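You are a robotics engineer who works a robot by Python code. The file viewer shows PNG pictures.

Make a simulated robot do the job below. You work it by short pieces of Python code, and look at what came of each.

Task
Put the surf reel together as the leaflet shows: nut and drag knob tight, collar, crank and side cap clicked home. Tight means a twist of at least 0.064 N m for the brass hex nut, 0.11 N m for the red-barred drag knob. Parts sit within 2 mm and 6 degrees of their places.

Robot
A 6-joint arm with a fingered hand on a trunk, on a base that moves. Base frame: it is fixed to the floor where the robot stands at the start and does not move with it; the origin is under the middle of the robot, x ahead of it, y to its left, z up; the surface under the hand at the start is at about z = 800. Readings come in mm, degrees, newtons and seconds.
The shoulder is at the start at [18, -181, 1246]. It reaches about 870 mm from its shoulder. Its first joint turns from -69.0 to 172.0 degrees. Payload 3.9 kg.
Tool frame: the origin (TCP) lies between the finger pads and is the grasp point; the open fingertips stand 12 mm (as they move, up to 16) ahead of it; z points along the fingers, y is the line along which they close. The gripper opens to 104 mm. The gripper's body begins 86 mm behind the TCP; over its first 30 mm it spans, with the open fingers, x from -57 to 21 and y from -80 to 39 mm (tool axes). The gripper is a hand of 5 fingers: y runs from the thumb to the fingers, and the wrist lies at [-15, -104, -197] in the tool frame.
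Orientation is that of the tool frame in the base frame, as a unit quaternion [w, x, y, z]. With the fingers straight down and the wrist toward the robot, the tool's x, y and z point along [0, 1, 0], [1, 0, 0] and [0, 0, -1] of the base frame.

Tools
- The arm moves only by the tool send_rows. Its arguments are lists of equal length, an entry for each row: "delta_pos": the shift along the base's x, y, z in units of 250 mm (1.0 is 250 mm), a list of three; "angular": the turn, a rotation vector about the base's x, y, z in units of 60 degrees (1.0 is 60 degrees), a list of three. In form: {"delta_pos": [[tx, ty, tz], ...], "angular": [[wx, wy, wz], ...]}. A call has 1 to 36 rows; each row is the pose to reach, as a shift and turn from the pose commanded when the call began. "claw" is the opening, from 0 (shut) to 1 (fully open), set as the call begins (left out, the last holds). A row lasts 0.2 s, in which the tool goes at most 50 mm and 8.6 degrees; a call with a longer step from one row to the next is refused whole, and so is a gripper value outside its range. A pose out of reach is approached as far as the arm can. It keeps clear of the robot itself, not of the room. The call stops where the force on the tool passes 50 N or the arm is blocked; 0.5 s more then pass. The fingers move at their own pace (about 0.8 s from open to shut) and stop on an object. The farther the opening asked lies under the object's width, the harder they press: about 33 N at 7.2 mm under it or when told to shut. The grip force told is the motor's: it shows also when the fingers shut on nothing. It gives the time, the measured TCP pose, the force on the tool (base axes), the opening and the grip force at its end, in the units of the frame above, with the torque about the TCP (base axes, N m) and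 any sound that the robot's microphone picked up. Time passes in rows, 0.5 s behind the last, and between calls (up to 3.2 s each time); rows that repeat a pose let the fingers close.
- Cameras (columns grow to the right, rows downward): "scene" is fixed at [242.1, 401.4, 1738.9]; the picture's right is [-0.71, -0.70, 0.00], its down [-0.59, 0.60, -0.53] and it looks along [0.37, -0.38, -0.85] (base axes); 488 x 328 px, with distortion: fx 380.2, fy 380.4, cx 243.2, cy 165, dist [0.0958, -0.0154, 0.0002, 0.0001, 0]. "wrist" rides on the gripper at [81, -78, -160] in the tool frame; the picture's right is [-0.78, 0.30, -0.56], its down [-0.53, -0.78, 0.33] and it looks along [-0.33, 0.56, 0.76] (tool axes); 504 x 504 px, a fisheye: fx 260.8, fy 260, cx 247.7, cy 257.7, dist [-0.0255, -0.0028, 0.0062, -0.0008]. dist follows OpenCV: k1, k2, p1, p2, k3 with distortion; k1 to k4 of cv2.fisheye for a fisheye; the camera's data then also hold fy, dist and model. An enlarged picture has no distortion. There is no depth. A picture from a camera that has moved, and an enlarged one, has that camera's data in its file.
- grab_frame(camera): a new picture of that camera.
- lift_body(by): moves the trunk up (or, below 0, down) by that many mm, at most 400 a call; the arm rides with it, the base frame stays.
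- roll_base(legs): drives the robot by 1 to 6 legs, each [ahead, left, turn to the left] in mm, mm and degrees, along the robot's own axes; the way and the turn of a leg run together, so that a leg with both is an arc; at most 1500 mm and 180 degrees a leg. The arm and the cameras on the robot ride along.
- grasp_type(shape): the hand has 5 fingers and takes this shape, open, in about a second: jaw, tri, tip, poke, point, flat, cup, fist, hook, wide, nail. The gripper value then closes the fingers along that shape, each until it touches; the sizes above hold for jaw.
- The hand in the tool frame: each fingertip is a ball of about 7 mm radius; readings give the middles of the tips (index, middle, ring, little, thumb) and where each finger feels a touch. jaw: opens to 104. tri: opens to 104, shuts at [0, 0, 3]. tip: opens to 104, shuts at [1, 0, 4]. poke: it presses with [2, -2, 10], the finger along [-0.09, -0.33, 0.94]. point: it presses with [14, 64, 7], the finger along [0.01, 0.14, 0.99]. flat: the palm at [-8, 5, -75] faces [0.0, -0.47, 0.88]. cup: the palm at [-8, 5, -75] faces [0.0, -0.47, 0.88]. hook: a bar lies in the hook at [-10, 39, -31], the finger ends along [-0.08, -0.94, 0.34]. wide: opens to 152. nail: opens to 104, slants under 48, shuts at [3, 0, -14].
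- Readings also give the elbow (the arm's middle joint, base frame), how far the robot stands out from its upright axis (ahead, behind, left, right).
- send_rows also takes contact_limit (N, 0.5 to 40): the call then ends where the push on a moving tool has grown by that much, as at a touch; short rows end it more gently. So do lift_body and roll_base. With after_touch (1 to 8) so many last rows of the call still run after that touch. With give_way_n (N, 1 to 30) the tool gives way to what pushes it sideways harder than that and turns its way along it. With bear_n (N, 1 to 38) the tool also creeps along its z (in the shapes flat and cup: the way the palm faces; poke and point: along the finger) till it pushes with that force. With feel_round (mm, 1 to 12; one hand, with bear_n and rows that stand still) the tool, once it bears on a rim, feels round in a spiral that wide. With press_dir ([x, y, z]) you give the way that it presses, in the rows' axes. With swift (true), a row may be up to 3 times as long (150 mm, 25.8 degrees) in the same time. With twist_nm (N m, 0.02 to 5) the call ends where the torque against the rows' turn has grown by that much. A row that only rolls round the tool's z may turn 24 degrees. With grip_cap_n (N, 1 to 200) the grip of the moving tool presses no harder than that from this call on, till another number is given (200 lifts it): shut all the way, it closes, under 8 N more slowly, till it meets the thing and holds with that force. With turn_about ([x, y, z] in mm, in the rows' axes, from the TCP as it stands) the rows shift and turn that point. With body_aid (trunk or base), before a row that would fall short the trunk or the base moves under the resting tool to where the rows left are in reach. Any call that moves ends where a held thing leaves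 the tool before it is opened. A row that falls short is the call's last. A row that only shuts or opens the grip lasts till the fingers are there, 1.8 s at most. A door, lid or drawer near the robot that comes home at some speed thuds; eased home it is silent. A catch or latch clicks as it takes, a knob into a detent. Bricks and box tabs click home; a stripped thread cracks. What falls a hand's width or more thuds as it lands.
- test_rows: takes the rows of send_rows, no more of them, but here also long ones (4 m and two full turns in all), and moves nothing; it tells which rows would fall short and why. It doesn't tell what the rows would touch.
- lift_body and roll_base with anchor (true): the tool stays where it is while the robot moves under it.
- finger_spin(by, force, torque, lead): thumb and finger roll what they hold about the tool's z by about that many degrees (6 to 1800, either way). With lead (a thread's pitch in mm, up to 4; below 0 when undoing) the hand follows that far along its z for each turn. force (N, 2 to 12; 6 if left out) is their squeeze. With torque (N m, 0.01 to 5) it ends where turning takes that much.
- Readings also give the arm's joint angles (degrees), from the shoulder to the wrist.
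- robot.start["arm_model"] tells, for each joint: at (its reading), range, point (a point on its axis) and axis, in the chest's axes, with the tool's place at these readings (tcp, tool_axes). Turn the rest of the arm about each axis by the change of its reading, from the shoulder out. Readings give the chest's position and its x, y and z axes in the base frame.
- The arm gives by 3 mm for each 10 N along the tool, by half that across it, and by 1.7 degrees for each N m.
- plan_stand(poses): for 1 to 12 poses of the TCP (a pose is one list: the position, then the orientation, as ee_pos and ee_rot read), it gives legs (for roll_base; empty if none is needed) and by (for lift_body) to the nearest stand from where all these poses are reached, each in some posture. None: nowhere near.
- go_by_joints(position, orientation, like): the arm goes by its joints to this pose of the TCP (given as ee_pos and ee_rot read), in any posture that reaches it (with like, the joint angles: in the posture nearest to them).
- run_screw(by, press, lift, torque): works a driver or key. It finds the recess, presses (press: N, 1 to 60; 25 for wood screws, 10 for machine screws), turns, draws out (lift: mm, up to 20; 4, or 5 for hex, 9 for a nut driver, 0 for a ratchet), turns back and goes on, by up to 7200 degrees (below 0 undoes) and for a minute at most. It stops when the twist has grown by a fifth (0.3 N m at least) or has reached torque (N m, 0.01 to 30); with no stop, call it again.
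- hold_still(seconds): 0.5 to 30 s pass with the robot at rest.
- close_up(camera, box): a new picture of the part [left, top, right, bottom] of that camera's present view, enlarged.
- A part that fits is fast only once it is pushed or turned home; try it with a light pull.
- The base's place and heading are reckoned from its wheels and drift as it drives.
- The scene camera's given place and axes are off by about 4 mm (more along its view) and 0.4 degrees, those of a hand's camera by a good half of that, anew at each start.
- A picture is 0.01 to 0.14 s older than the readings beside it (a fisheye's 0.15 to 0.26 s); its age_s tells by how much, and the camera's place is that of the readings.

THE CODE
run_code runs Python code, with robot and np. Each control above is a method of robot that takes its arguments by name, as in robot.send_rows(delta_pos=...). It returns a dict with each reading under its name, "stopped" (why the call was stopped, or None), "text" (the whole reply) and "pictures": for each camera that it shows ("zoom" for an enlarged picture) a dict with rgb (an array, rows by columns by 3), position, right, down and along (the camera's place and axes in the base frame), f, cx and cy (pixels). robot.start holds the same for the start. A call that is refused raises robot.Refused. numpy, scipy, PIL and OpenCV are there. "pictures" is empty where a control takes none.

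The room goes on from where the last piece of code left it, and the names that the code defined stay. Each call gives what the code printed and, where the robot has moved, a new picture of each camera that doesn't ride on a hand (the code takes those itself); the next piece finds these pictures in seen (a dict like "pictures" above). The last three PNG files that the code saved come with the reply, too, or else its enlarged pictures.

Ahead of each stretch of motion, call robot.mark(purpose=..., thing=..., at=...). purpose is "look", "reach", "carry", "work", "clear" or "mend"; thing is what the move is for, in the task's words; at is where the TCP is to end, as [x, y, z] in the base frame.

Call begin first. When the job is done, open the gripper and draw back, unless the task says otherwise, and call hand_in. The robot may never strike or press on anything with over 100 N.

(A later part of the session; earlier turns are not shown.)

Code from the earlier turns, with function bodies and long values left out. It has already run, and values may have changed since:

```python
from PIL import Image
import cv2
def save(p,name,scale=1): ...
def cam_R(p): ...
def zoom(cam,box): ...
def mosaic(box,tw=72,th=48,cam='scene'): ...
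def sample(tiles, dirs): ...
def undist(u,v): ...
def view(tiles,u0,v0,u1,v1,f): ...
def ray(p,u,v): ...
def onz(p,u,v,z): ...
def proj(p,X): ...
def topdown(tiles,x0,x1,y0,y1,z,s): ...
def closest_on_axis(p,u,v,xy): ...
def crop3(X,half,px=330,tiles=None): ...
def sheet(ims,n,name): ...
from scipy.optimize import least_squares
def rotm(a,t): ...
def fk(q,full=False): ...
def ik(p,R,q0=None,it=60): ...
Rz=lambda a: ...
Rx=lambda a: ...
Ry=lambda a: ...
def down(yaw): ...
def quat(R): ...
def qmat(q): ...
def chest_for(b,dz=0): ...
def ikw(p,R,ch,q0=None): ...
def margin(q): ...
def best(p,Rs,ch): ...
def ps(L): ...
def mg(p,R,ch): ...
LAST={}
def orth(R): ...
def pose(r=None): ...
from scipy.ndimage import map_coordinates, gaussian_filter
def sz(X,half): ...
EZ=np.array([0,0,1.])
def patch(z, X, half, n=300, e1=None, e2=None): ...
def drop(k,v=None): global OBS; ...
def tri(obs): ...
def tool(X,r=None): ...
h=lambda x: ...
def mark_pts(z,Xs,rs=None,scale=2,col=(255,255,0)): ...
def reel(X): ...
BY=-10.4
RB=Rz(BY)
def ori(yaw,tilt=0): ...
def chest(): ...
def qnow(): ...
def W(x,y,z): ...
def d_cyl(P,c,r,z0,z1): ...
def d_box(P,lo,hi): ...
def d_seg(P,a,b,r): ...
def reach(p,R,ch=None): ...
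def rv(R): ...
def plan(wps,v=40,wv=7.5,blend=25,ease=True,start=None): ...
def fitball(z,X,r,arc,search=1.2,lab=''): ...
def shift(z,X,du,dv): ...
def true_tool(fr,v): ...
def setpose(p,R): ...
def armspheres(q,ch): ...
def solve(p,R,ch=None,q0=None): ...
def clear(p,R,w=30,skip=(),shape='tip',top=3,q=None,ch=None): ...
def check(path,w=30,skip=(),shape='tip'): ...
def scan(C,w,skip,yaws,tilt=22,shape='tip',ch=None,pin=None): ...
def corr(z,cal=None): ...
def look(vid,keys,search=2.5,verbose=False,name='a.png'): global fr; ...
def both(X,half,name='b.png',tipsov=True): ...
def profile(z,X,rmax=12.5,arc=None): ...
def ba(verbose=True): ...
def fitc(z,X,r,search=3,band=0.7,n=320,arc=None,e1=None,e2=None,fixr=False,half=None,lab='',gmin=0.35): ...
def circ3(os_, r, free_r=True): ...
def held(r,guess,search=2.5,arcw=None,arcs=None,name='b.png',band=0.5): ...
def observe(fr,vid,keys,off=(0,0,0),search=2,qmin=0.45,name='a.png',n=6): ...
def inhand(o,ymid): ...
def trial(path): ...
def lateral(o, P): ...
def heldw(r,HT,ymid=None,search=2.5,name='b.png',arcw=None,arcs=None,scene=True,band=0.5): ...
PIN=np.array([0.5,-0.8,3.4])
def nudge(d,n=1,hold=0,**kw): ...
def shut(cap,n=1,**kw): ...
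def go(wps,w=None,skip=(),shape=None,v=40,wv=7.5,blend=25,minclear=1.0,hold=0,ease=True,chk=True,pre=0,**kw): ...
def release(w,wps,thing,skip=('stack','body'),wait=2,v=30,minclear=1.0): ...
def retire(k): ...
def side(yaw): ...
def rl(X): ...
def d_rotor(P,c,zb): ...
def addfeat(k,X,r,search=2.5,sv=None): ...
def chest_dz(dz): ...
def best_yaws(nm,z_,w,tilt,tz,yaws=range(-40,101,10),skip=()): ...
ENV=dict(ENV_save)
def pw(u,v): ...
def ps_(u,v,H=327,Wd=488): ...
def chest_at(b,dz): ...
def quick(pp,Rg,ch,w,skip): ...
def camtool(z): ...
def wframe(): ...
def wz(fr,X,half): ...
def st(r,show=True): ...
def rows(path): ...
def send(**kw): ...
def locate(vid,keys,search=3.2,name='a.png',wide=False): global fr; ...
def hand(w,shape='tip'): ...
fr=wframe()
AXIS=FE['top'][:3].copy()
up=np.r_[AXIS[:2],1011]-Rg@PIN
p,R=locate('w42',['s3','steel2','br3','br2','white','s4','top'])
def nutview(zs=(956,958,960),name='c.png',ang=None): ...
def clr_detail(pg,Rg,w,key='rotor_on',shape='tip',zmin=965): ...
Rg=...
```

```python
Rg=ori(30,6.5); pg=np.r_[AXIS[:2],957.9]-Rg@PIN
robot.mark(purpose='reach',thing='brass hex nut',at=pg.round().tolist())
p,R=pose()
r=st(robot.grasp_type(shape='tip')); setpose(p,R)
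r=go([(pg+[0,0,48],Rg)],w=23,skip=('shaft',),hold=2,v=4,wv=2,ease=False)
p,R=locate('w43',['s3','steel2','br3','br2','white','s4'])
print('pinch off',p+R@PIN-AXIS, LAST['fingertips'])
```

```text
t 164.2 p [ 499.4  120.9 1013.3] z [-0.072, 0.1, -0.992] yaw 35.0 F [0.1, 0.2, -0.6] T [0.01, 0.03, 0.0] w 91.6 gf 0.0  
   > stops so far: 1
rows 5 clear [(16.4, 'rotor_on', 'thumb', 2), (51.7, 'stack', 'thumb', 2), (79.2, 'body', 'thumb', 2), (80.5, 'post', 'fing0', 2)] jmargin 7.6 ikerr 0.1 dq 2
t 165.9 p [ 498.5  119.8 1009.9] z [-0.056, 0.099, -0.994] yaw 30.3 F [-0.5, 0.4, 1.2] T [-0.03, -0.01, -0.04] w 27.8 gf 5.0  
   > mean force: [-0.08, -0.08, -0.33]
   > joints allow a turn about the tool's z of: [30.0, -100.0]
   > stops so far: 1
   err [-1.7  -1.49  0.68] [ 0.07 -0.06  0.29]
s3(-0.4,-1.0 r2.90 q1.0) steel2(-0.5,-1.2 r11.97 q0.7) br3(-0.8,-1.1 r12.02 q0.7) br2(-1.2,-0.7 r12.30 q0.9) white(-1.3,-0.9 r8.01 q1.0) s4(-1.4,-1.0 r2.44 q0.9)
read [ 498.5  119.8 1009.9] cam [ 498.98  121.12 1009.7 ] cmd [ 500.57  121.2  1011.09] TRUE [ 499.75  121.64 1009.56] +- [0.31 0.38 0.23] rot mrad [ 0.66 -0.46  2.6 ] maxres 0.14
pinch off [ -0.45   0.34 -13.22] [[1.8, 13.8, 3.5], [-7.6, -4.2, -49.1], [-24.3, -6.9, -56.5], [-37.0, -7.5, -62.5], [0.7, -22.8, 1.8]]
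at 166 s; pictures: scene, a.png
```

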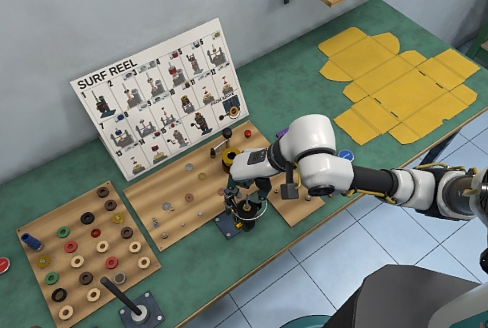

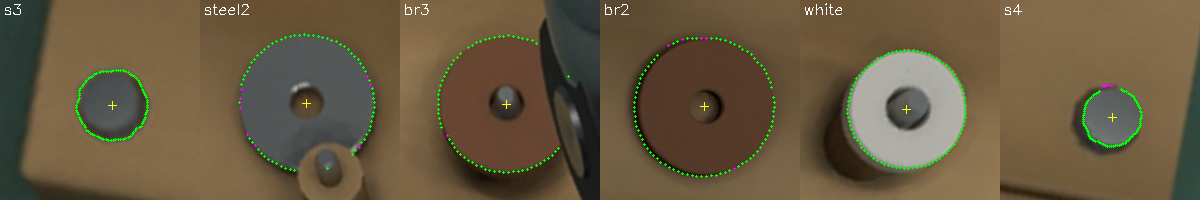

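```python
r=go([(pg+[0,0,7],Rg)],w=23,skip=('shaft',),hold=2,v=6,ease=False,contact_limit=2.5,grip_cap_n=20,minclear=0.5)
p,R=locate('w44',['s3','steel2','br3','br2','white','s4'])
print('pinch off',p+R@PIN-AXIS, LAST['fingertips'])
both(np.r_[AXIS[:2],975],50)
```

```text
rows 9 clear [(2.8, 'rotor_on', 'thumb', 6), (10.7, 'stack', 'thumb', 6), (38.2, 'body', 'thumb', 6), (46.2, 'stem', 'fing0', 6)] jmargin 7.8 ikerr 0.1 dq 3
t 168.3 p [499.8 120.3 967.3] z [-0.055, 0.101, -0.993] yaw 29.8 F [1.5, 0.1, -0.2] T [-0.02, 0.03, -0.02] w 21.0 gf 0.0  
   > mean force: [0.05, -0.04, -0.04]
   > joints allow a turn about the tool's z of: [30.0, -110.0]
   > stops so far: 1
   err [-0.4  -0.99 -0.92] [ 0.15 -0.09 -0.22]
s3(0.5,0.3 r2.92 q1.0) steel2(0.6,0.2 r11.99 q0.7) br3(0.3,0.1 r12.02 q0.6) br2(0.0,0.4 r12.35 q0.9) white(-0.0,0.4 r8.01 q1.0) s4(-0.1,0.3 r2.43 q0.9)
read [499.8 120.3 967.3] cam [499.5  121.65 968.09] cmd [501.02 120.86 969.75] TRUE [499.36 121.33 968.04] +- [0.25 0.32 0.21] rot mrad [-0.41  0.41  1.1 ] maxres 0.09
pinch off [ -0.84   0.05 -54.74] [[-0.1, 17.8, 4.0], [-9.6, -3.8, -47.1], [-25.4, -6.8, -55.5], [-35.1, -7.9, -62.4], [-0.2, -19.6, 3.0]]
at 168 s; pictures: scene, a.png, b.png
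```

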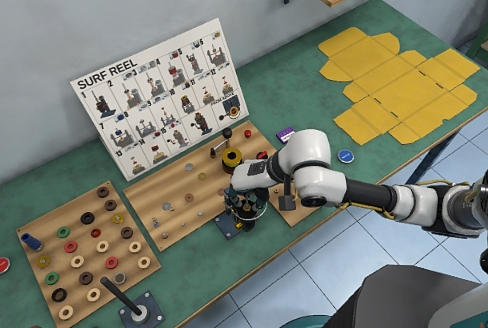

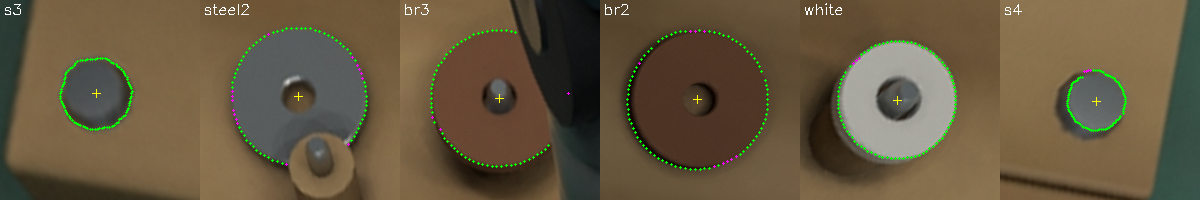

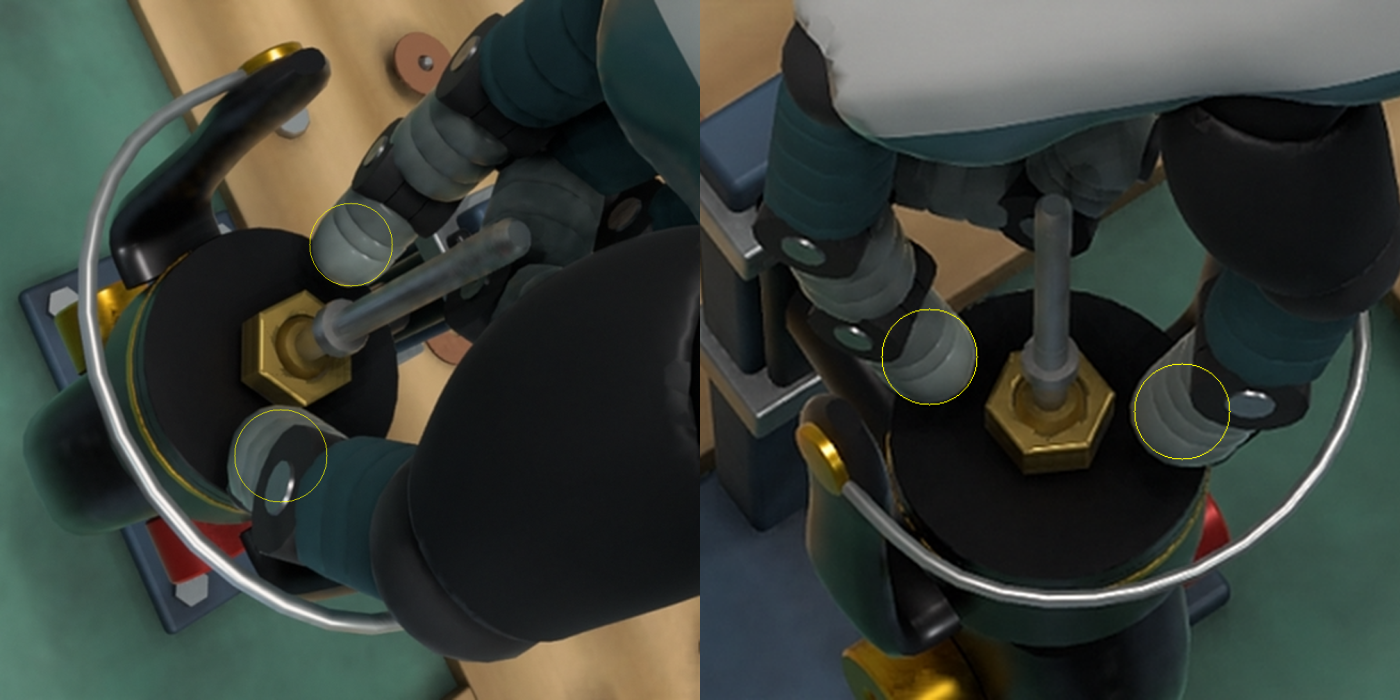

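```python
r=nudge([0.9,0.0,-7],n=3,hold=2,contact_limit=1.5)
p,R=locate('w45',['s3','steel2','br3','br2','white','s4'])
print('pinch off',p+R@PIN-AXIS,(p+R@PIN)[2], LAST['fingertips'])
both(np.r_[AXIS[:2],975],50)
```

```text
t 169.4 p [499.6 120.5 961.2] z [-0.055, 0.101, -0.993] yaw 29.8 F [-0.2, 0.5, 0.5] T [0.03, -0.02, 0.03] w 21.0 gf 0.1  
   > mean force: [0.0, 0.07, 0.06]
   > touch: [-, -, -, -, [-6.4, -21.8, 11.6]]
   > joints allow a turn about the tool's z of: [30.0, -110.0]
   > stops so far: 1
s3(0.3,-0.0 r2.93 q1.0) steel2(0.6,-0.3 r12.05 q0.7) br3(0.2,-0.5 r12.03 q0.6) br2(-0.5,-1.1 r12.07 q0.9) white(-0.4,-1.1 r8.03 q1.0) s4(-0.6,-1.2 r2.45 q0.9)
read [499.6 120.5 961.2] cam [500.83 120.87 962.86] cmd [501.92 120.86 962.75] TRUE [501.42 121.41 961.76] +- [0.25 0.32 0.21] rot mrad [-0.64 -0.46  0.95] maxres 0.12
pinch off [  1.23   0.13 -61.02] 958.434611423559 [[-0.1, 17.8, 4.0], [-9.6, -3.8, -47.1], [-25.4, -6.8, -55.5], [-35.1, -7.9, -62.4], [-0.2, -19.6, 3.0]]
at 169 s; pictures: scene, a.png, b.png
```

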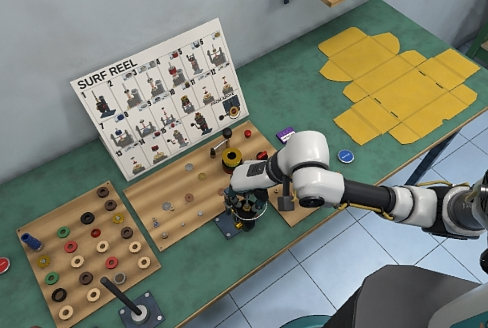

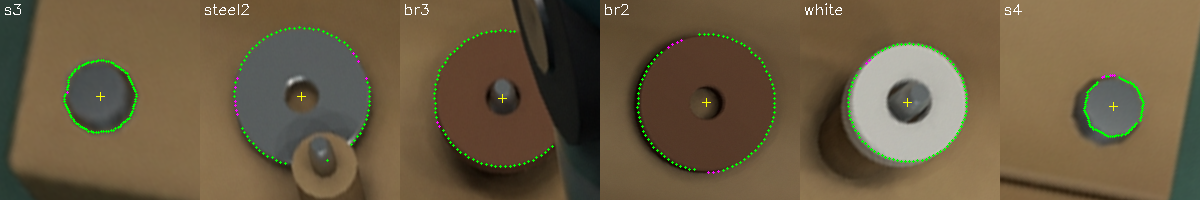

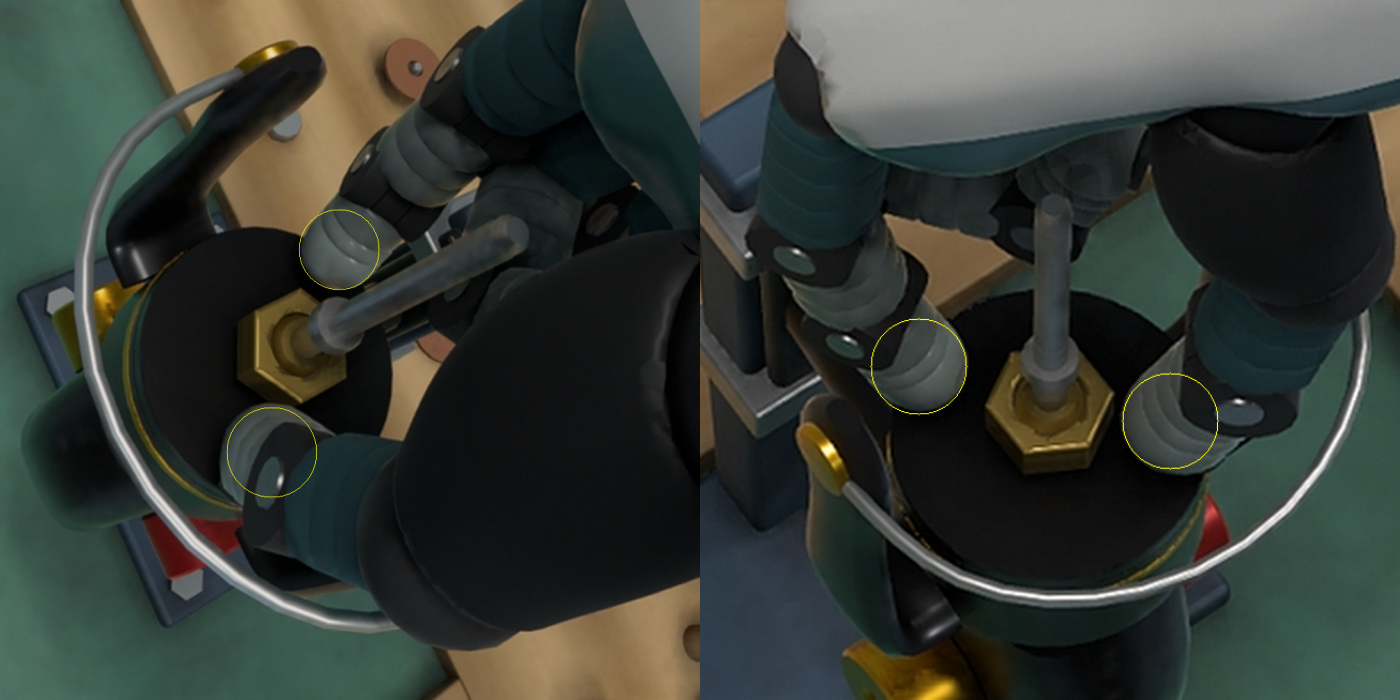

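```python
robot.mark(purpose='work',thing='brass hex nut',at=p.round().tolist())
r=robot.finger_spin(by=360,force=6,torque=0.08,lead=0.1); print(r['text']); r=st(r)
p,R=locate('w46',['s3','steel2','br3','br2','white','s4'])
print('pinch off',p+R@PIN-AXIS,(p+R@PIN)[2], LAST['fingertips'])
both(np.r_[AXIS[:2],975],50); nutview((956,957.5,959))
```

```text
time: 190.0
ee_pos: [501.8, 121.1, 961.9]
ee_rot: [-0.052, 0.5, 0.864, 0.026]
force: [-1.1, 0.1, 3.0]
mean force: [-0.3, -0.21, 0.24]
torque: [-0.03, 0.01, -0.03]
gripper_width: 18.0
grasp_force: 0.0
shape: tip
fingertips: [[5.9, 15.8, 3.9], [-9.2, -4.0, -50.0], [-23.2, -8.4, -57.9], [-36.0, -6.5, -65.0], [-4.0, -16.3, 2.8]]
touch: [-, -, -, -, [-2.4, -20.9, 13.2]]
joint angles: [-11.8, 24.5, 0.0, 131.0, 21.8, -78.7, 18.0]
elbow: [177.2, -114.4, 1046.7]
trunk travel left (down, up): [-452.0, 6.0]
robot x, y, heading: [48.6, 177.9, 28.7]
stands out: [415.0, 299.0, 284.0, 390.0]
chest position: [21.1, 159.4, 1347.9]
chest axes: [[0.8767, 0.4811, 0.0002], [-0.4811, 0.8767, 0.0027], [0.0011, -0.0025, 1.0]]
stops so far: 1
fingers rolled: 360.0
strokes: 9
t 190.0 p [501.8 121.1 961.9] z [-0.064, 0.097, -0.993] yaw 29.9 F [-1.1, 0.1, 3.0] T [-0.03, 0.01, -0.03] w 18.0 gf 0.0  
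   > mean force: [-0.3, -0.21, 0.24]
   > touch: [-, -, -, -, [-2.4, -20.9, 13.2]]
   > stops so far: 1
   > fingers rolled: 360.0
   > strokes: 9
s3(1.0,1.4 r2.93 q1.0) steel2(1.4,0.8 r12.08 q0.6) br3(0.9,0.5 r12.07 q0.5) br2(-0.9,-0.2 r12.11 q0.8) white(-0.7,-0.6 r8.07 q1.0) s4(-1.0,-0.7 r2.44 q0.9)
read [501.8 121.1 961.9] cam [500.36 122.01 963.73] cmd [501.92 120.86 962.75] TRUE [501.45 121.48 961.87] +- [0.25 0.33 0.21] rot mrad [-1.25  0.6   2.49] maxres 0.14
pinch off [  1.23   0.18 -60.9 ] 958.5504254932135 [[5.9, 15.8, 3.9], [-9.2, -4.0, -50.0], [-23.2, -8.4, -57.9], [-36.0, -6.5, -65.0], [-4.0, -16.3, 2.8]]
at 190 s; pictures: scene, a.png, b.png, c.png
```

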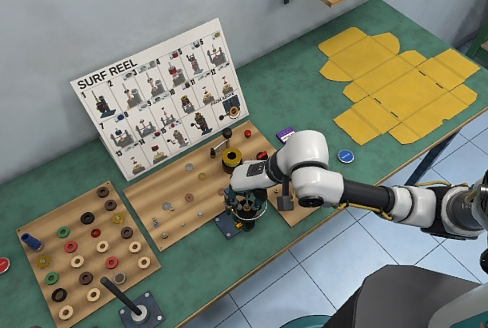

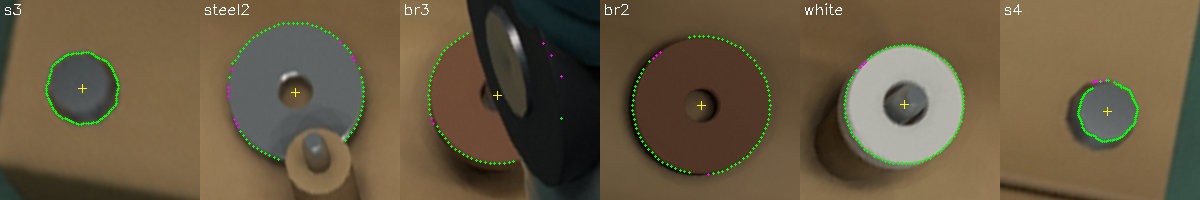

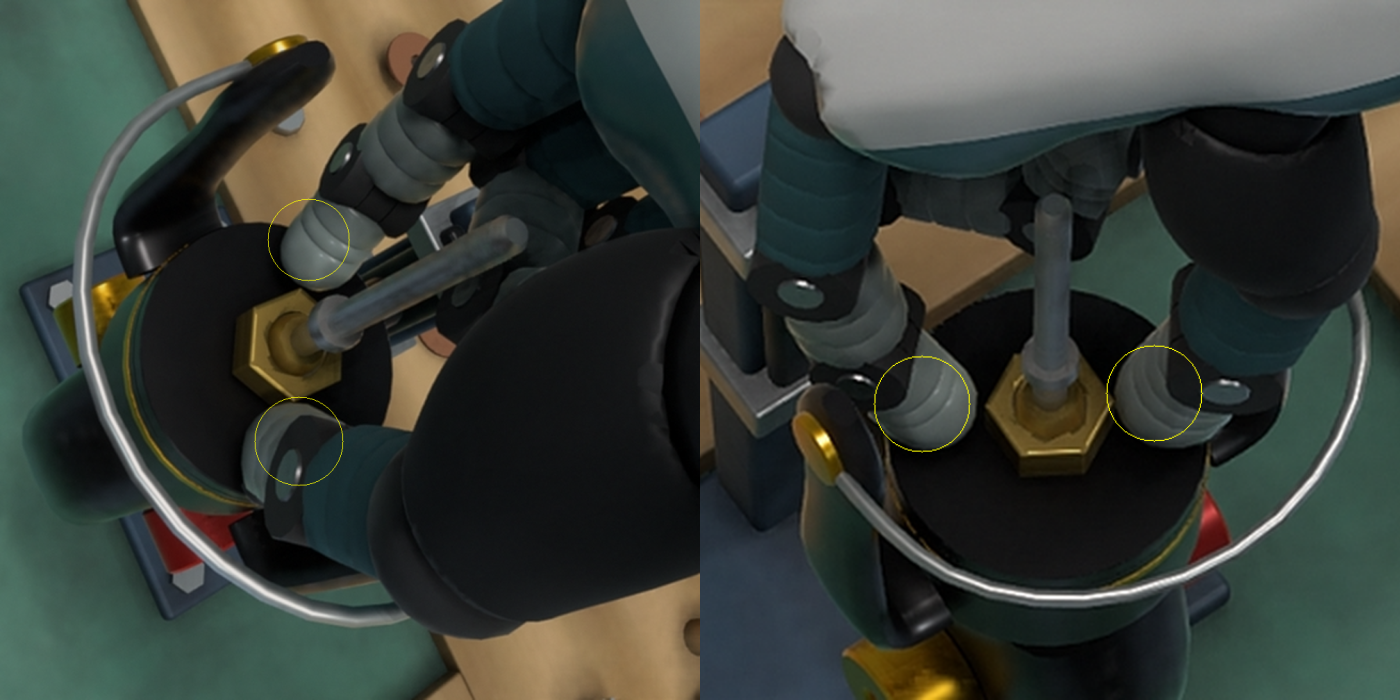

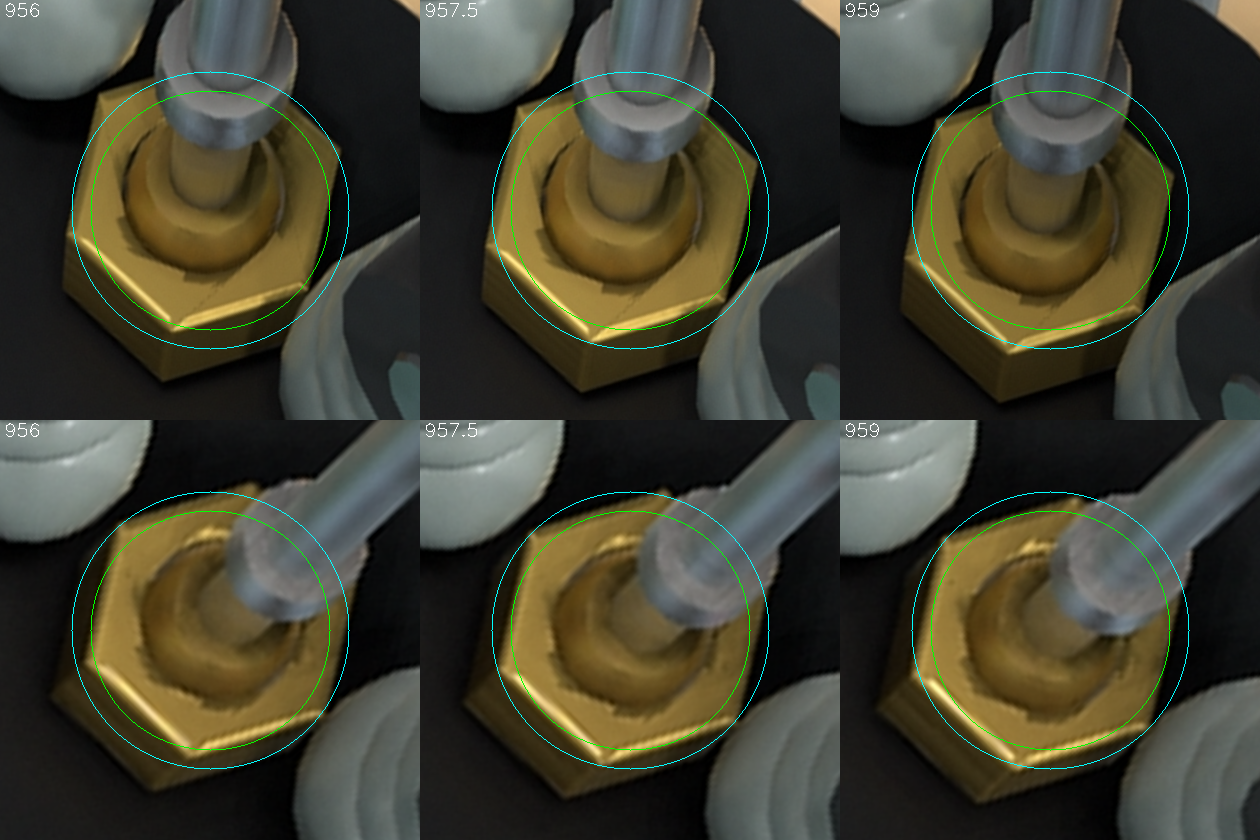

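```python
ARMP=W(0,36,993)
def armpatch(): return patch(sz(ARMP,22),ARMP,16,320,e1=-RB[:,1],e2=-RB[:,0])
ARM0=armpatch()
def armshift():
    a=cv2.cvtColor(armpatch(),cv2.COLOR_RGB2GRAY); t=cv2.cvtColor(ARM0,cv2.COLOR_RGB2GRAY)[110:260,40:200]
    m=cv2.matchTemplate(a,t,cv2.TM_CCOEFF_NORMED); _,v,_,l=cv2.minMaxLoc(m); dx=(110-l[1])/10; print('arm moved x\'',dx,'y\'',(40-l[0])/10,'score',round(v,2),'-> heading change',round(-np.degrees(dx/38),1)); return -np.degrees(dx/38)
p,R=pose()
Rg=ori(30,3.5)@Rx(-3)
print('thumb/index z rel',(Rg@np.array([0,-20,0]))[2],(Rg@np.array([0,15,0]))[2])
if (Rg@np.array([0,-20,0]))[2]<0: Rg=ori(30,3.5)@Rx(3)
pg=np.r_[AXIS[:2],0]-Rg@PIN; pg[2]=961.4
print(pg-p, clr_detail(pg,Rg,20), clear(pg,Rg,20,(),'tip',3))
Image.fromarray(ARM0).save('c.png')
```

```text
thumb/index z rel -1.044766782695328 0.7835750870214959
[-1.18  0.05 -0.47] [(4.0, 'thumb'), (8.1, 'curl2'), (8.7, 'fing0'), (12.7, 'curl1')] [(1.2, 'shaft', 'curl1'), (1.4, 'rotor_on', 'fing0'), (4.2, 'stack', 'fing0')]
at 190 s; pictures: c.png
```

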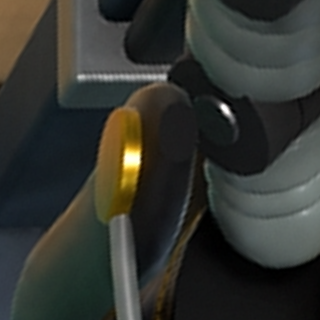

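```python
r=go([(pg,Rg)],skip=('shaft','rotor_on'),hold=2,v=3,wv=3,ease=False,contact_limit=2.5,minclear=0)
p,R=locate('w47',['s3','steel2','br2','white','s4'])
print('pinch off',p+R@PIN-AXIS,(p+R@PIN)[2], LAST['fingertips']); armshift()
print('thumb lowest',(p+R@np.array([-4,-19,13.3]))[2])
```

```text
rows 4 clear [(4.3, 'stack', 'fing0', 1), (31.8, 'body', 'fing0', 1), (38.4, 'stem', 'fing0', 1), (46.5, 'post', 'fing0', 0)] jmargin 13.9 ikerr 0.2 dq 3
t 191.2 p [501.9 120.8 961.9] z [-0.065, 0.056, -0.996] yaw 30.3 F [-0.5, 0.2, 0.1] T [0.03, -0.02, 0.03] w 21.2 gf 0.1 STOP: stopped in row 3: the force on the tool changed by as much as was asked; the commanded pose now lies on the row's line, as far along as the tool got
   > touch: [[2.6, 19.7, 12.4], -, -, -, -]
   > joints allow a turn about the tool's z of: [30.0, -100.0]
   > stops so far: 1
   > stopped in row 3: the force on the tool changed by as much as was asked; the commanded pose now lies on the row's line, as far along as the tool got
   err [ 1.63 -0.74  0.5 ] [ 1.67 -0.63  0.03]
s3(0.2,-1.6 r2.91 q1.0) steel2(0.1,-2.0 r12.01 q0.7) br2(-0.9,-1.4 r12.30 q0.9) white(-1.3,-1.3 r7.97 q1.0) s4(-1.4,-1.3 r2.42 q0.9)
read [501.9 120.8 961.9] cam [500.7  118.91 962.51] cmd [501.9 120.8 961.9] TRUE [501.23 120.64 962.48] +- [0.25 0.38 0.21] rot mrad [-1.71  0.11  2.69] maxres 0.13
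pinch off [  0.99  -0.8  -60.3 ] 959.1543176301533 [[0.7, 17.3, 3.9], [-9.1, -3.9, -47.0], [-25.4, -8.4, -55.0], [-36.7, -8.2, -62.0], [0.0, -19.2, 2.6]]
arm moved x' 0.0 y' 0.5 score 0.97 -> heading change -0.0
thumb lowest 949.4882021215124
at 191 s; pictures: scene, a.png
```

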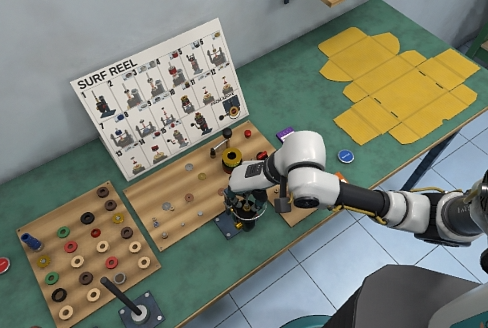

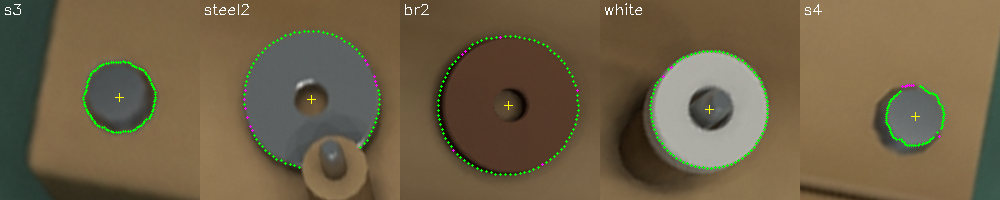

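```python
r=robot.finger_spin(by=540,force=6,torque=0.08,lead=0.05); r=st(r)
p,R=locate('w48',['s3','steel2','br2','white','s4'])
print('pinch off',p+R@PIN-AXIS,(p+R@PIN)[2], LAST['fingertips']); armshift()
both(np.r_[AXIS[:2],975],50); nutview((955,956.5,958))
```

```text
t 272.3 p [513.5 113.1 971.1] z [-0.067, 0.053, -0.996] yaw 29.8 F [0.3, 0.6, 0.9] T [-0.01, 0.04, -0.01] w 33.8 gf 0.1 STOP: the twist at the wrist rose to the torque asked for
   > stops so far: 1
   > fingers rolled: 527.0
   > strokes: 16
   > stopped: the twist at the wrist rose to the torque asked for
s3(-3.6,3.6 r2.33 q0.4 REJ) steel2(-3.3,3.5 r12.06 q0.1 REJ) br2(3.7,0.8 r11.74 q0.4 REJ) white(3.5,2.7 r8.42 q0.2 REJ) s4(1.0,-0.3 r2.99 q0.3 REJ)
read [513.5 113.1 971.1] cam [511.53 113.51 969.84] cmd [501.9 120.8 961.9] TRUE [512.52 113.31 970.47] +- [0.89 0.78 0.83] rot mrad [0. 0. 0.] maxres None
pinch off [ 12.28  -8.13 -52.31] 967.1475522181554 [[0.1, 24.1, 4.6], [-8.1, -4.1, -47.6], [-25.3, -7.2, -56.6], [-36.7, -8.2, -62.0], [-0.1, -25.2, 3.4]]
arm moved x' -4.0 y' -4.1 score 0.37 -> heading change 6.0
at 272 s; pictures: scene, a.png, b.png, c.png
```

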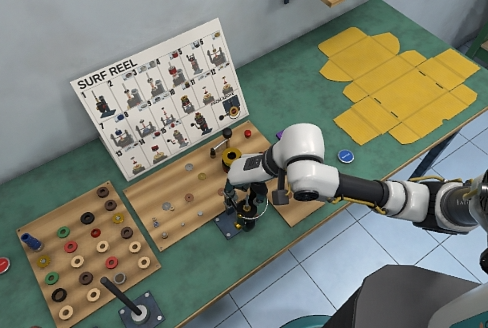

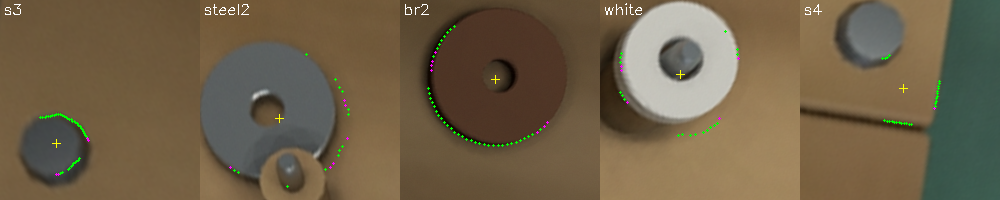

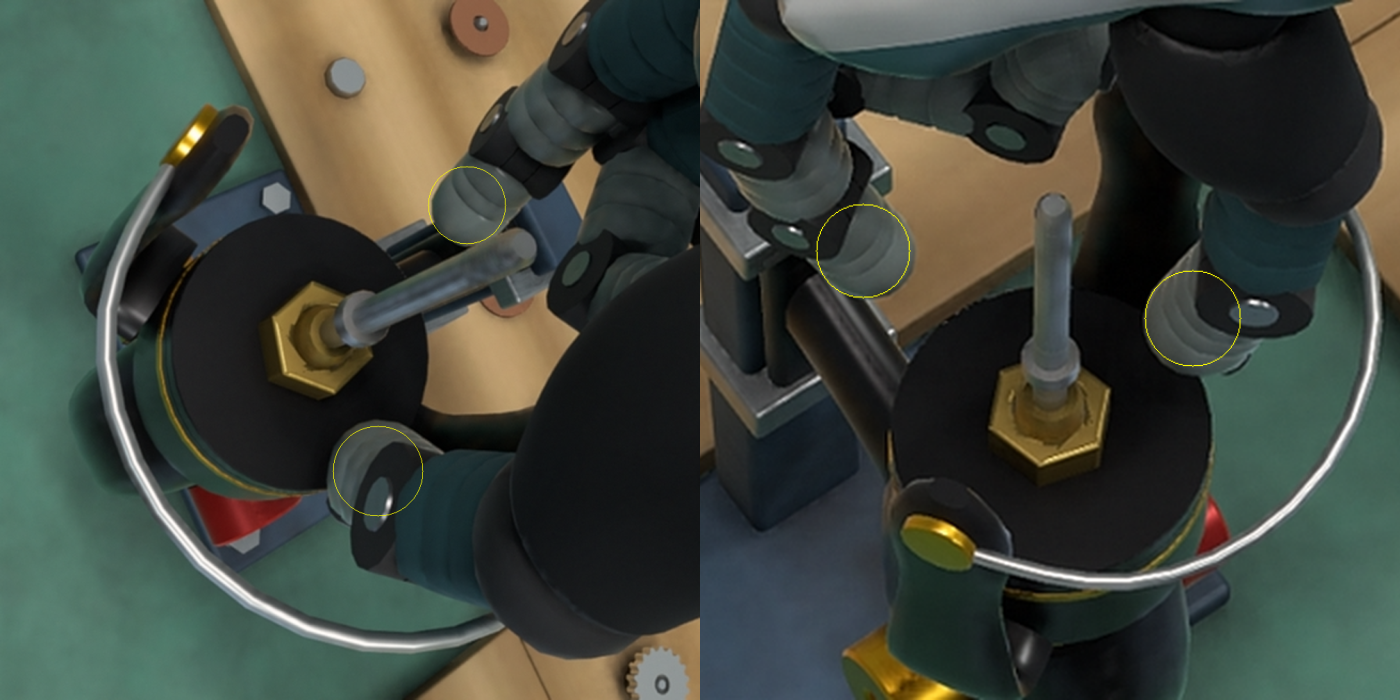

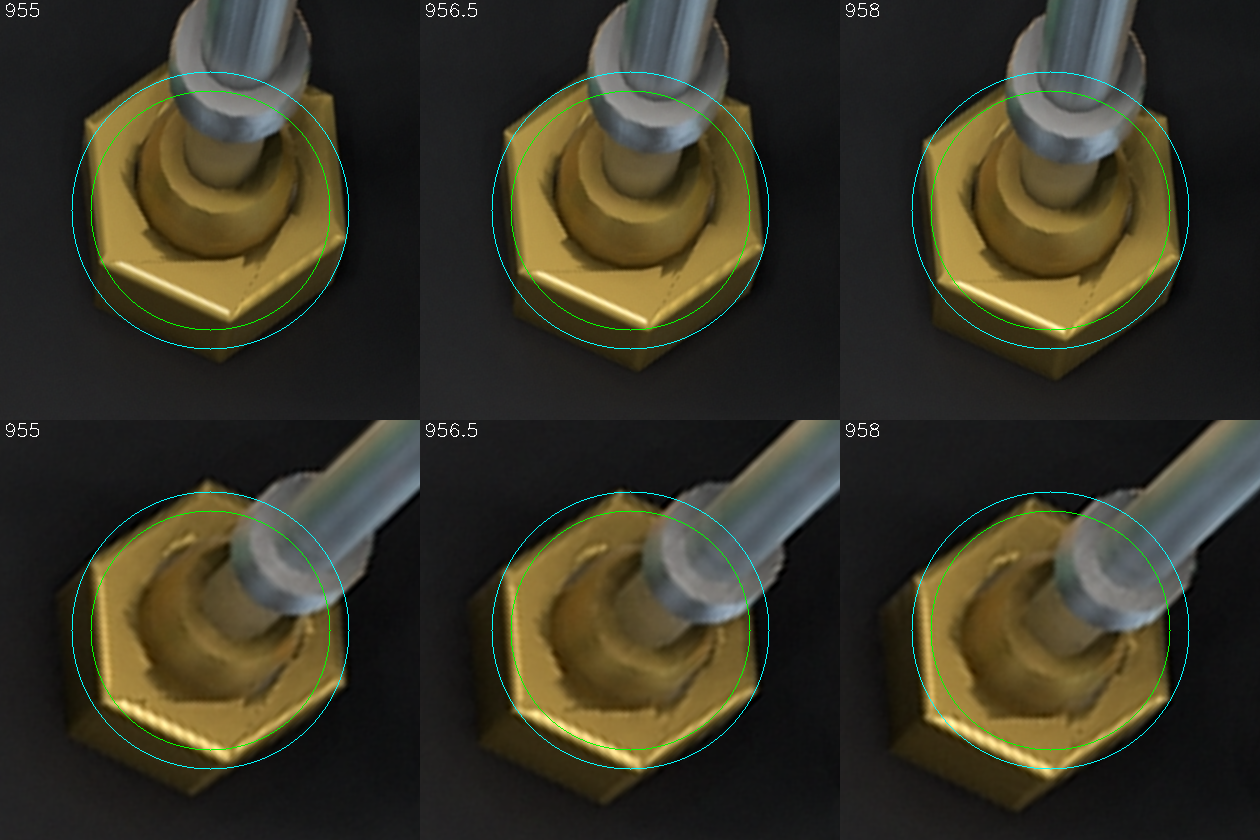

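```python
print(LAST['text'] if 'text' in LAST else LAST)
p,R=locate('w49',['s3','steel2','br2','white','s4','br3'],search=5,wide=True)
print('age',fr.get('age_s'))
Xc=np.r_[AXIS[:2],948.3]
a=fitc(wz(fr,Xc,34),Xc,23.4,search=2.5,n=600,lab='rot w'); b=fitc(sz(Xc,34),Xc,23.4,search=2.5,n=600,lab='rot s')
T,e=tri([(a['cam'],*a['uv']),(b['cam'],*b['uv'])]); print('rotor top',T,T-AXIS,e,a['r'],b['r'],a['q'],b['q'],a['C']-AXIS,b['C']-AXIS)
sheet([a['vis'],b['vis']],2,'b.png'); nutview((955,956.5,958))
```

```text
time: 272.3
ee_pos: [513.5, 113.1, 971.1]
ee_rot: [-0.042, 0.502, 0.864, 0.006]
force: [0.3, 0.6, 0.9]
torque: [-0.01, 0.04, -0.01]
gripper_width: 33.8
grasp_force: 0.1
shape: tip
fingertips: [[0.1, 24.1, 4.6], [-8.1, -4.1, -47.6], [-25.3, -7.2, -56.6], [-36.7, -8.2, -62.0], [-0.1, -25.2, 3.4]]
joint angles: [-9.2, 25.9, 0.0, 130.4, 22.2, -82.2, 17.9]
elbow: [192.2, -113.0, 1046.5]
trunk travel left (down, up): [-452.0, 6.0]
robot x, y, heading: [48.6, 177.9, 28.7]
stands out: [427.0, 299.0, 284.0, 398.0]
chest position: [21.6, 159.7, 1348.9]
chest axes: [[0.8767, 0.4811, -0.0001], [-0.4811, 0.8767, 0.003], [0.0015, -0.0026, 1.0]]
stops so far: 1
fingers rolled: 527.0
strokes: 16
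stopped: the twist at the wrist rose to the torque asked for
s3(-4.2,3.8 r2.91 q1.0) steel2(-1.8,5.3 r12.23 q0.6) br2(4.2,0.5 r12.31 q0.9) white(5.4,2.8 r7.98 q1.0) s4(5.6,2.6 r2.90 q0.8) br3(-0.7,4.9 r12.04 q0.9)
read [512.52 113.31 970.47] cam [511.53 113.51 969.84] cmd [501.9 120.8 961.9] TRUE [511.01 113.01 970.05] +- [0.28 0.4  0.21] rot mrad [ -1.72   0.33 -24.64] maxres 0.31
age 0.212
rotor top [499.18 121.09 948.  ] [  0.11  -0.57 -71.45] 0.021287746189117714 23.544361211710164 23.407721905813275 0.7 0.5555555555555556 [ -0.04  -0.53 -71.15] [  0.03  -0.47 -71.15]
at 272 s; pictures: a.png, b.png, c.png
```

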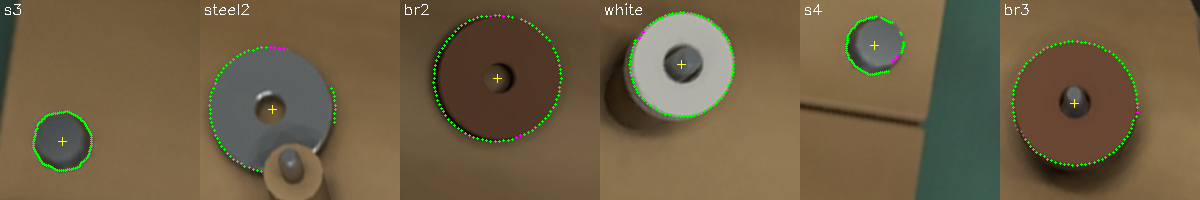

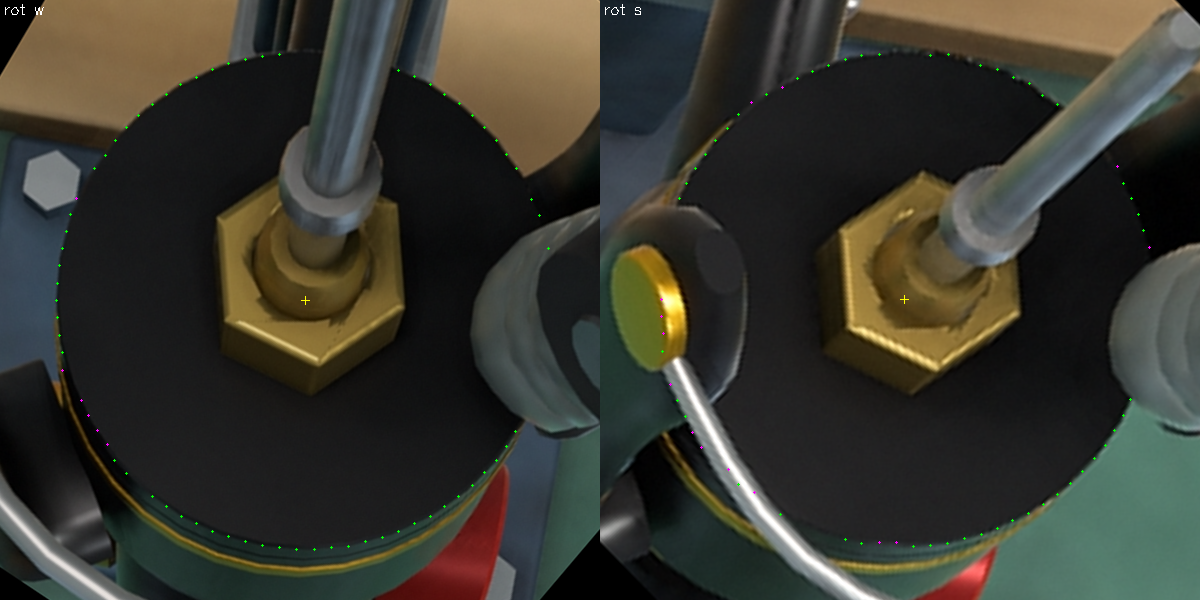

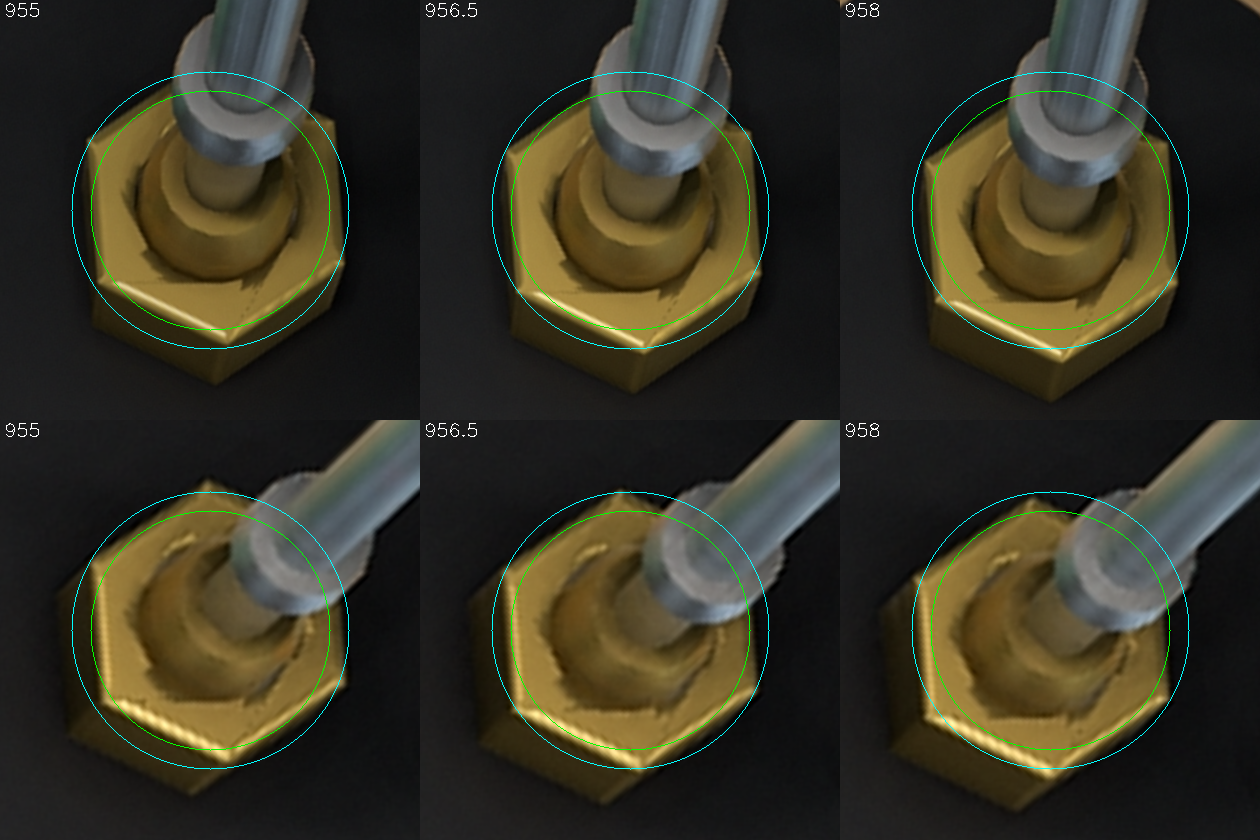

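```python
from scipy.spatial import ConvexHull
def nutfit(ang0,zt0=956,name='c.png',AF=None):
    Xc=np.r_[AXIS[:2],952]; data=[]
    for src in (wz(fr,Xc,22),sz(Xc,22)):
        n=600; half=15; im=patch(src,Xc,half,n); f=gaussian_filter(im.astype(float),(1.2,1.2,0))
        g=f[...,0]*0.5+f[...,1]*0.5-f[...,2]
        data.append((im,g,corr(src)['position'],n,half))
    def hull(x,O,n,half):
        a=np.radians(x[4]+60*np.arange(6)); rc=x[5]/np.sqrt(3)
        V=np.array([[Xc[0]+x[0]+rc*np.cos(t),Xc[1]+x[1]+rc*np.sin(t),z_] for z_ in (x[2],x[3]) for t in a])
        Q=O+(V-O)*((Xc[2]-O[2])/(V[:,2]-O[2]))[:,None]; s=n/2/half
        uv=np.c_[-(Q[:,1]-Xc[1])*s,-(Q[:,0]-Xc[0])*s]+(n-1)/2
        return uv,ConvexHull(uv).vertices
    x=np.array([0,0,zt0,zt0-7,ang0,16.])
    for it,bd in enumerate((22,14,8)):
        E=[]
        for vi,(im,g,O,n,half) in enumerate(data):
            uv,hv=hull(x,O,n,half)
            for i,j in zip(hv,np.roll(hv,-1)):
                d=uv[j]-uv[i]; L_=np.linalg.norm(d); nr=np.array([d[1],-d[0]])/L_
                if nr@(uv[i]-uv.mean(0))<0: nr=-nr
                for t in np.arange(0.15,0.86,6/L_):
                    c=uv[i]+d*t; ts=np.arange(-bd,bd+.1,0.5); pr=map_coordinates(g,[c[1]+ts*nr[1],c[0]+ts*nr[0]],order=1)
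                    lo,hi=pr[-5:].mean(),pr[:8].mean()
                    if hi-lo<14 or lo>9: continue
                    k=np.where(pr>(lo+min(hi,pr[max(0,np.where(pr>lo+8)[0][-1]-10)]))/2)[0][-1]; E.append((vi,i,j,c+ts[k]*nr))
        def fun(x):
            U=[hull(x,O,n,half)[0] for im,g,O,n,half in data]; e=[]
            for vi,i,j,c in E:
                d=U[vi][j]-U[vi][i]; e.append(((c-U[vi][i])[0]*d[1]-(c-U[vi][i])[1]*d[0])/np.linalg.norm(d)/20)
            return np.r_[e,x[0]*0.3,x[1]*0.3,(x[5]-(AF or 16))*(3 if AF else 0.01)]
        s=least_squares(fun,x,loss='cauchy',f_scale=0.08); x=s.x
    ims=[]
    for vi,(im,g,O,n,half) in enumerate(data):
        im=im.copy(); uv,hv=hull(x,O,n,half)
        for k in range(6):
            for a_,b_ in ((k,(k+1)%6),(6+k,6+(k+1)%6),(k,k+6)): cv2.line(im,tuple(np.round(uv[a_]).astype(int)),tuple(np.round(uv[b_]).astype(int)),(0,255,255),1)
        for v_,i,j,c in E:
            if v_==vi: cv2.circle(im,tuple(np.round(c).astype(int)),1,(255,0,255),-1)
        ims.append(im)
    sheet(ims,2,name); print('nut off',x[:2].round(2),'top',round(x[2],2),'bottom',round(x[3],2),'angle',round(x[4],1),'AF',round(x[5],2),'n',len(E),'rms',np.median(np.abs(fun(x))).round(3)); return x
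xn=nutfit(4)
```

```text
nut off [ 0.41 -0.4 ] top 955.5 bottom 948.33 angle 4.3 AF 16.46 n 236 rms 0.023
at 272 s; pictures: c.png
```

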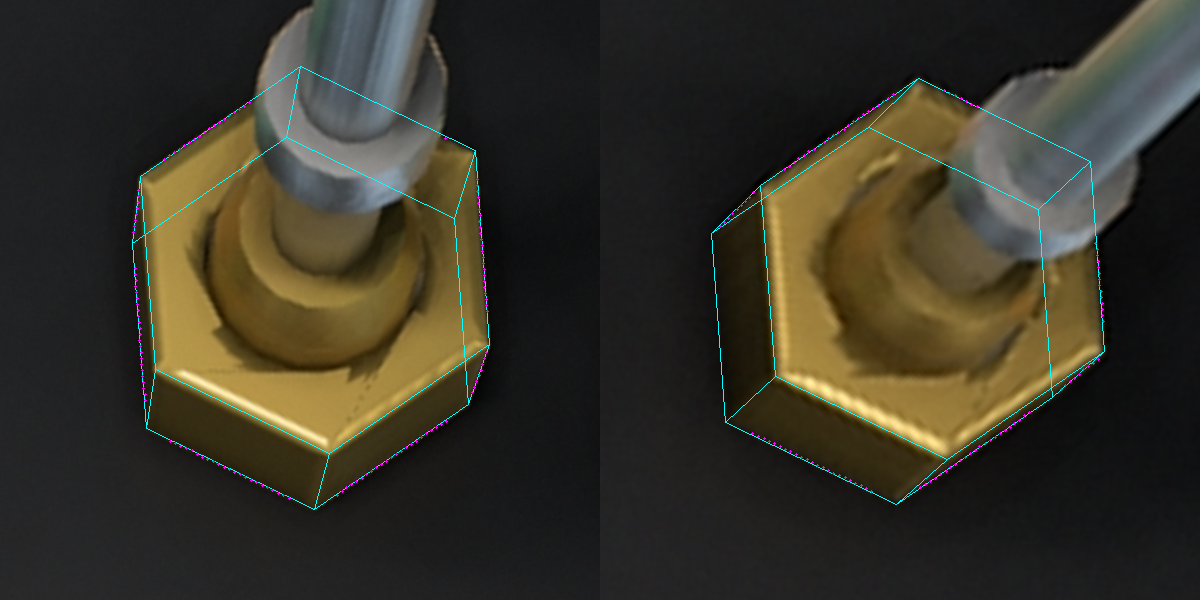

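```python
def rotor_tops(psi,name='c.png',z_=997,half=56):
    Xc=np.r_[AXIS[:2],z_]; Q=Rz(BY+psi); ims=[]
    for src in (wz(fr,Xc,half*1.25),sz(Xc,half*1.25)):
        im=patch(src,Xc,half,700,e1=-Q[:,1],e2=-Q[:,0]).copy(); im=(255*(im/255.)**0.6).astype(np.uint8)
        cv2.line(im,(0,350),(700,350),(0,255,0),1); ims.append(im)
    sheet(ims,2,name)
rotor_tops(28,z_=988)
def goldc(src,X0,half=14):
    n=400; O=corr(src)['position']; d=(X0-O)/np.linalg.norm(X0-O); e1=np.cross(d,EZ); e1/=np.linalg.norm(e1); e2=np.cross(d,e1)
    im=patch(src,X0,half,n,e1,e2); f=gaussian_filter(im.astype(float),(1.5,1.5,0)); m=((f[...,0]+f[...,1])/2-f[...,2]>28)&(f[...,2]<0.42*f[...,1]+4)
    nl,lb,stt_,cen=cv2.connectedComponentsWithStats(m.astype(np.uint8)); k=1+np.argmin([np.hypot(*(cen[i]-n/2))-np.sqrt(stt_[i,4]) for i in range(1,nl)])
    cnt=cv2.convexHull(np.argwhere(lb==k)[:,::-1].astype(np.int32)); M=cv2.moments(cnt); c=np.array([M['m10'],M['m01']])/M['m00']
    P=X0+(c[0]-(n-1)/2)*2*half/n*e1+(c[1]-(n-1)/2)*2*half/n*e2; vis=im.copy(); cv2.polylines(vis,[cnt],True,(255,0,255),1)
    return O,(P-O)/np.linalg.norm(P-O),vis
X0=np.r_[AXIS[:2],0]+Rz(BY+28)@np.array([0,40,988])
A_=[goldc(wz(fr,X0,20),X0),goldc(sz(X0,20),X0)]
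M=sum(np.eye(3)-np.outer(d,d) for O,d,v in A_); GP=np.linalg.solve(M,sum((np.eye(3)-np.outer(d,d))@O for O,d,v in A_))
d=GP[:2]-AXIS[:2]; print(GP,'rho',np.linalg.norm(d),'psi',np.degrees(np.arctan2(d[1],d[0]))-90-BY)
sheet([a[2] for a in A_],2,'b.png')
```

```text
[485.71 157.71 987.65] rho 38.44934155411049 psi 30.731804432916782
at 272 s; pictures: c.png, b.png
```

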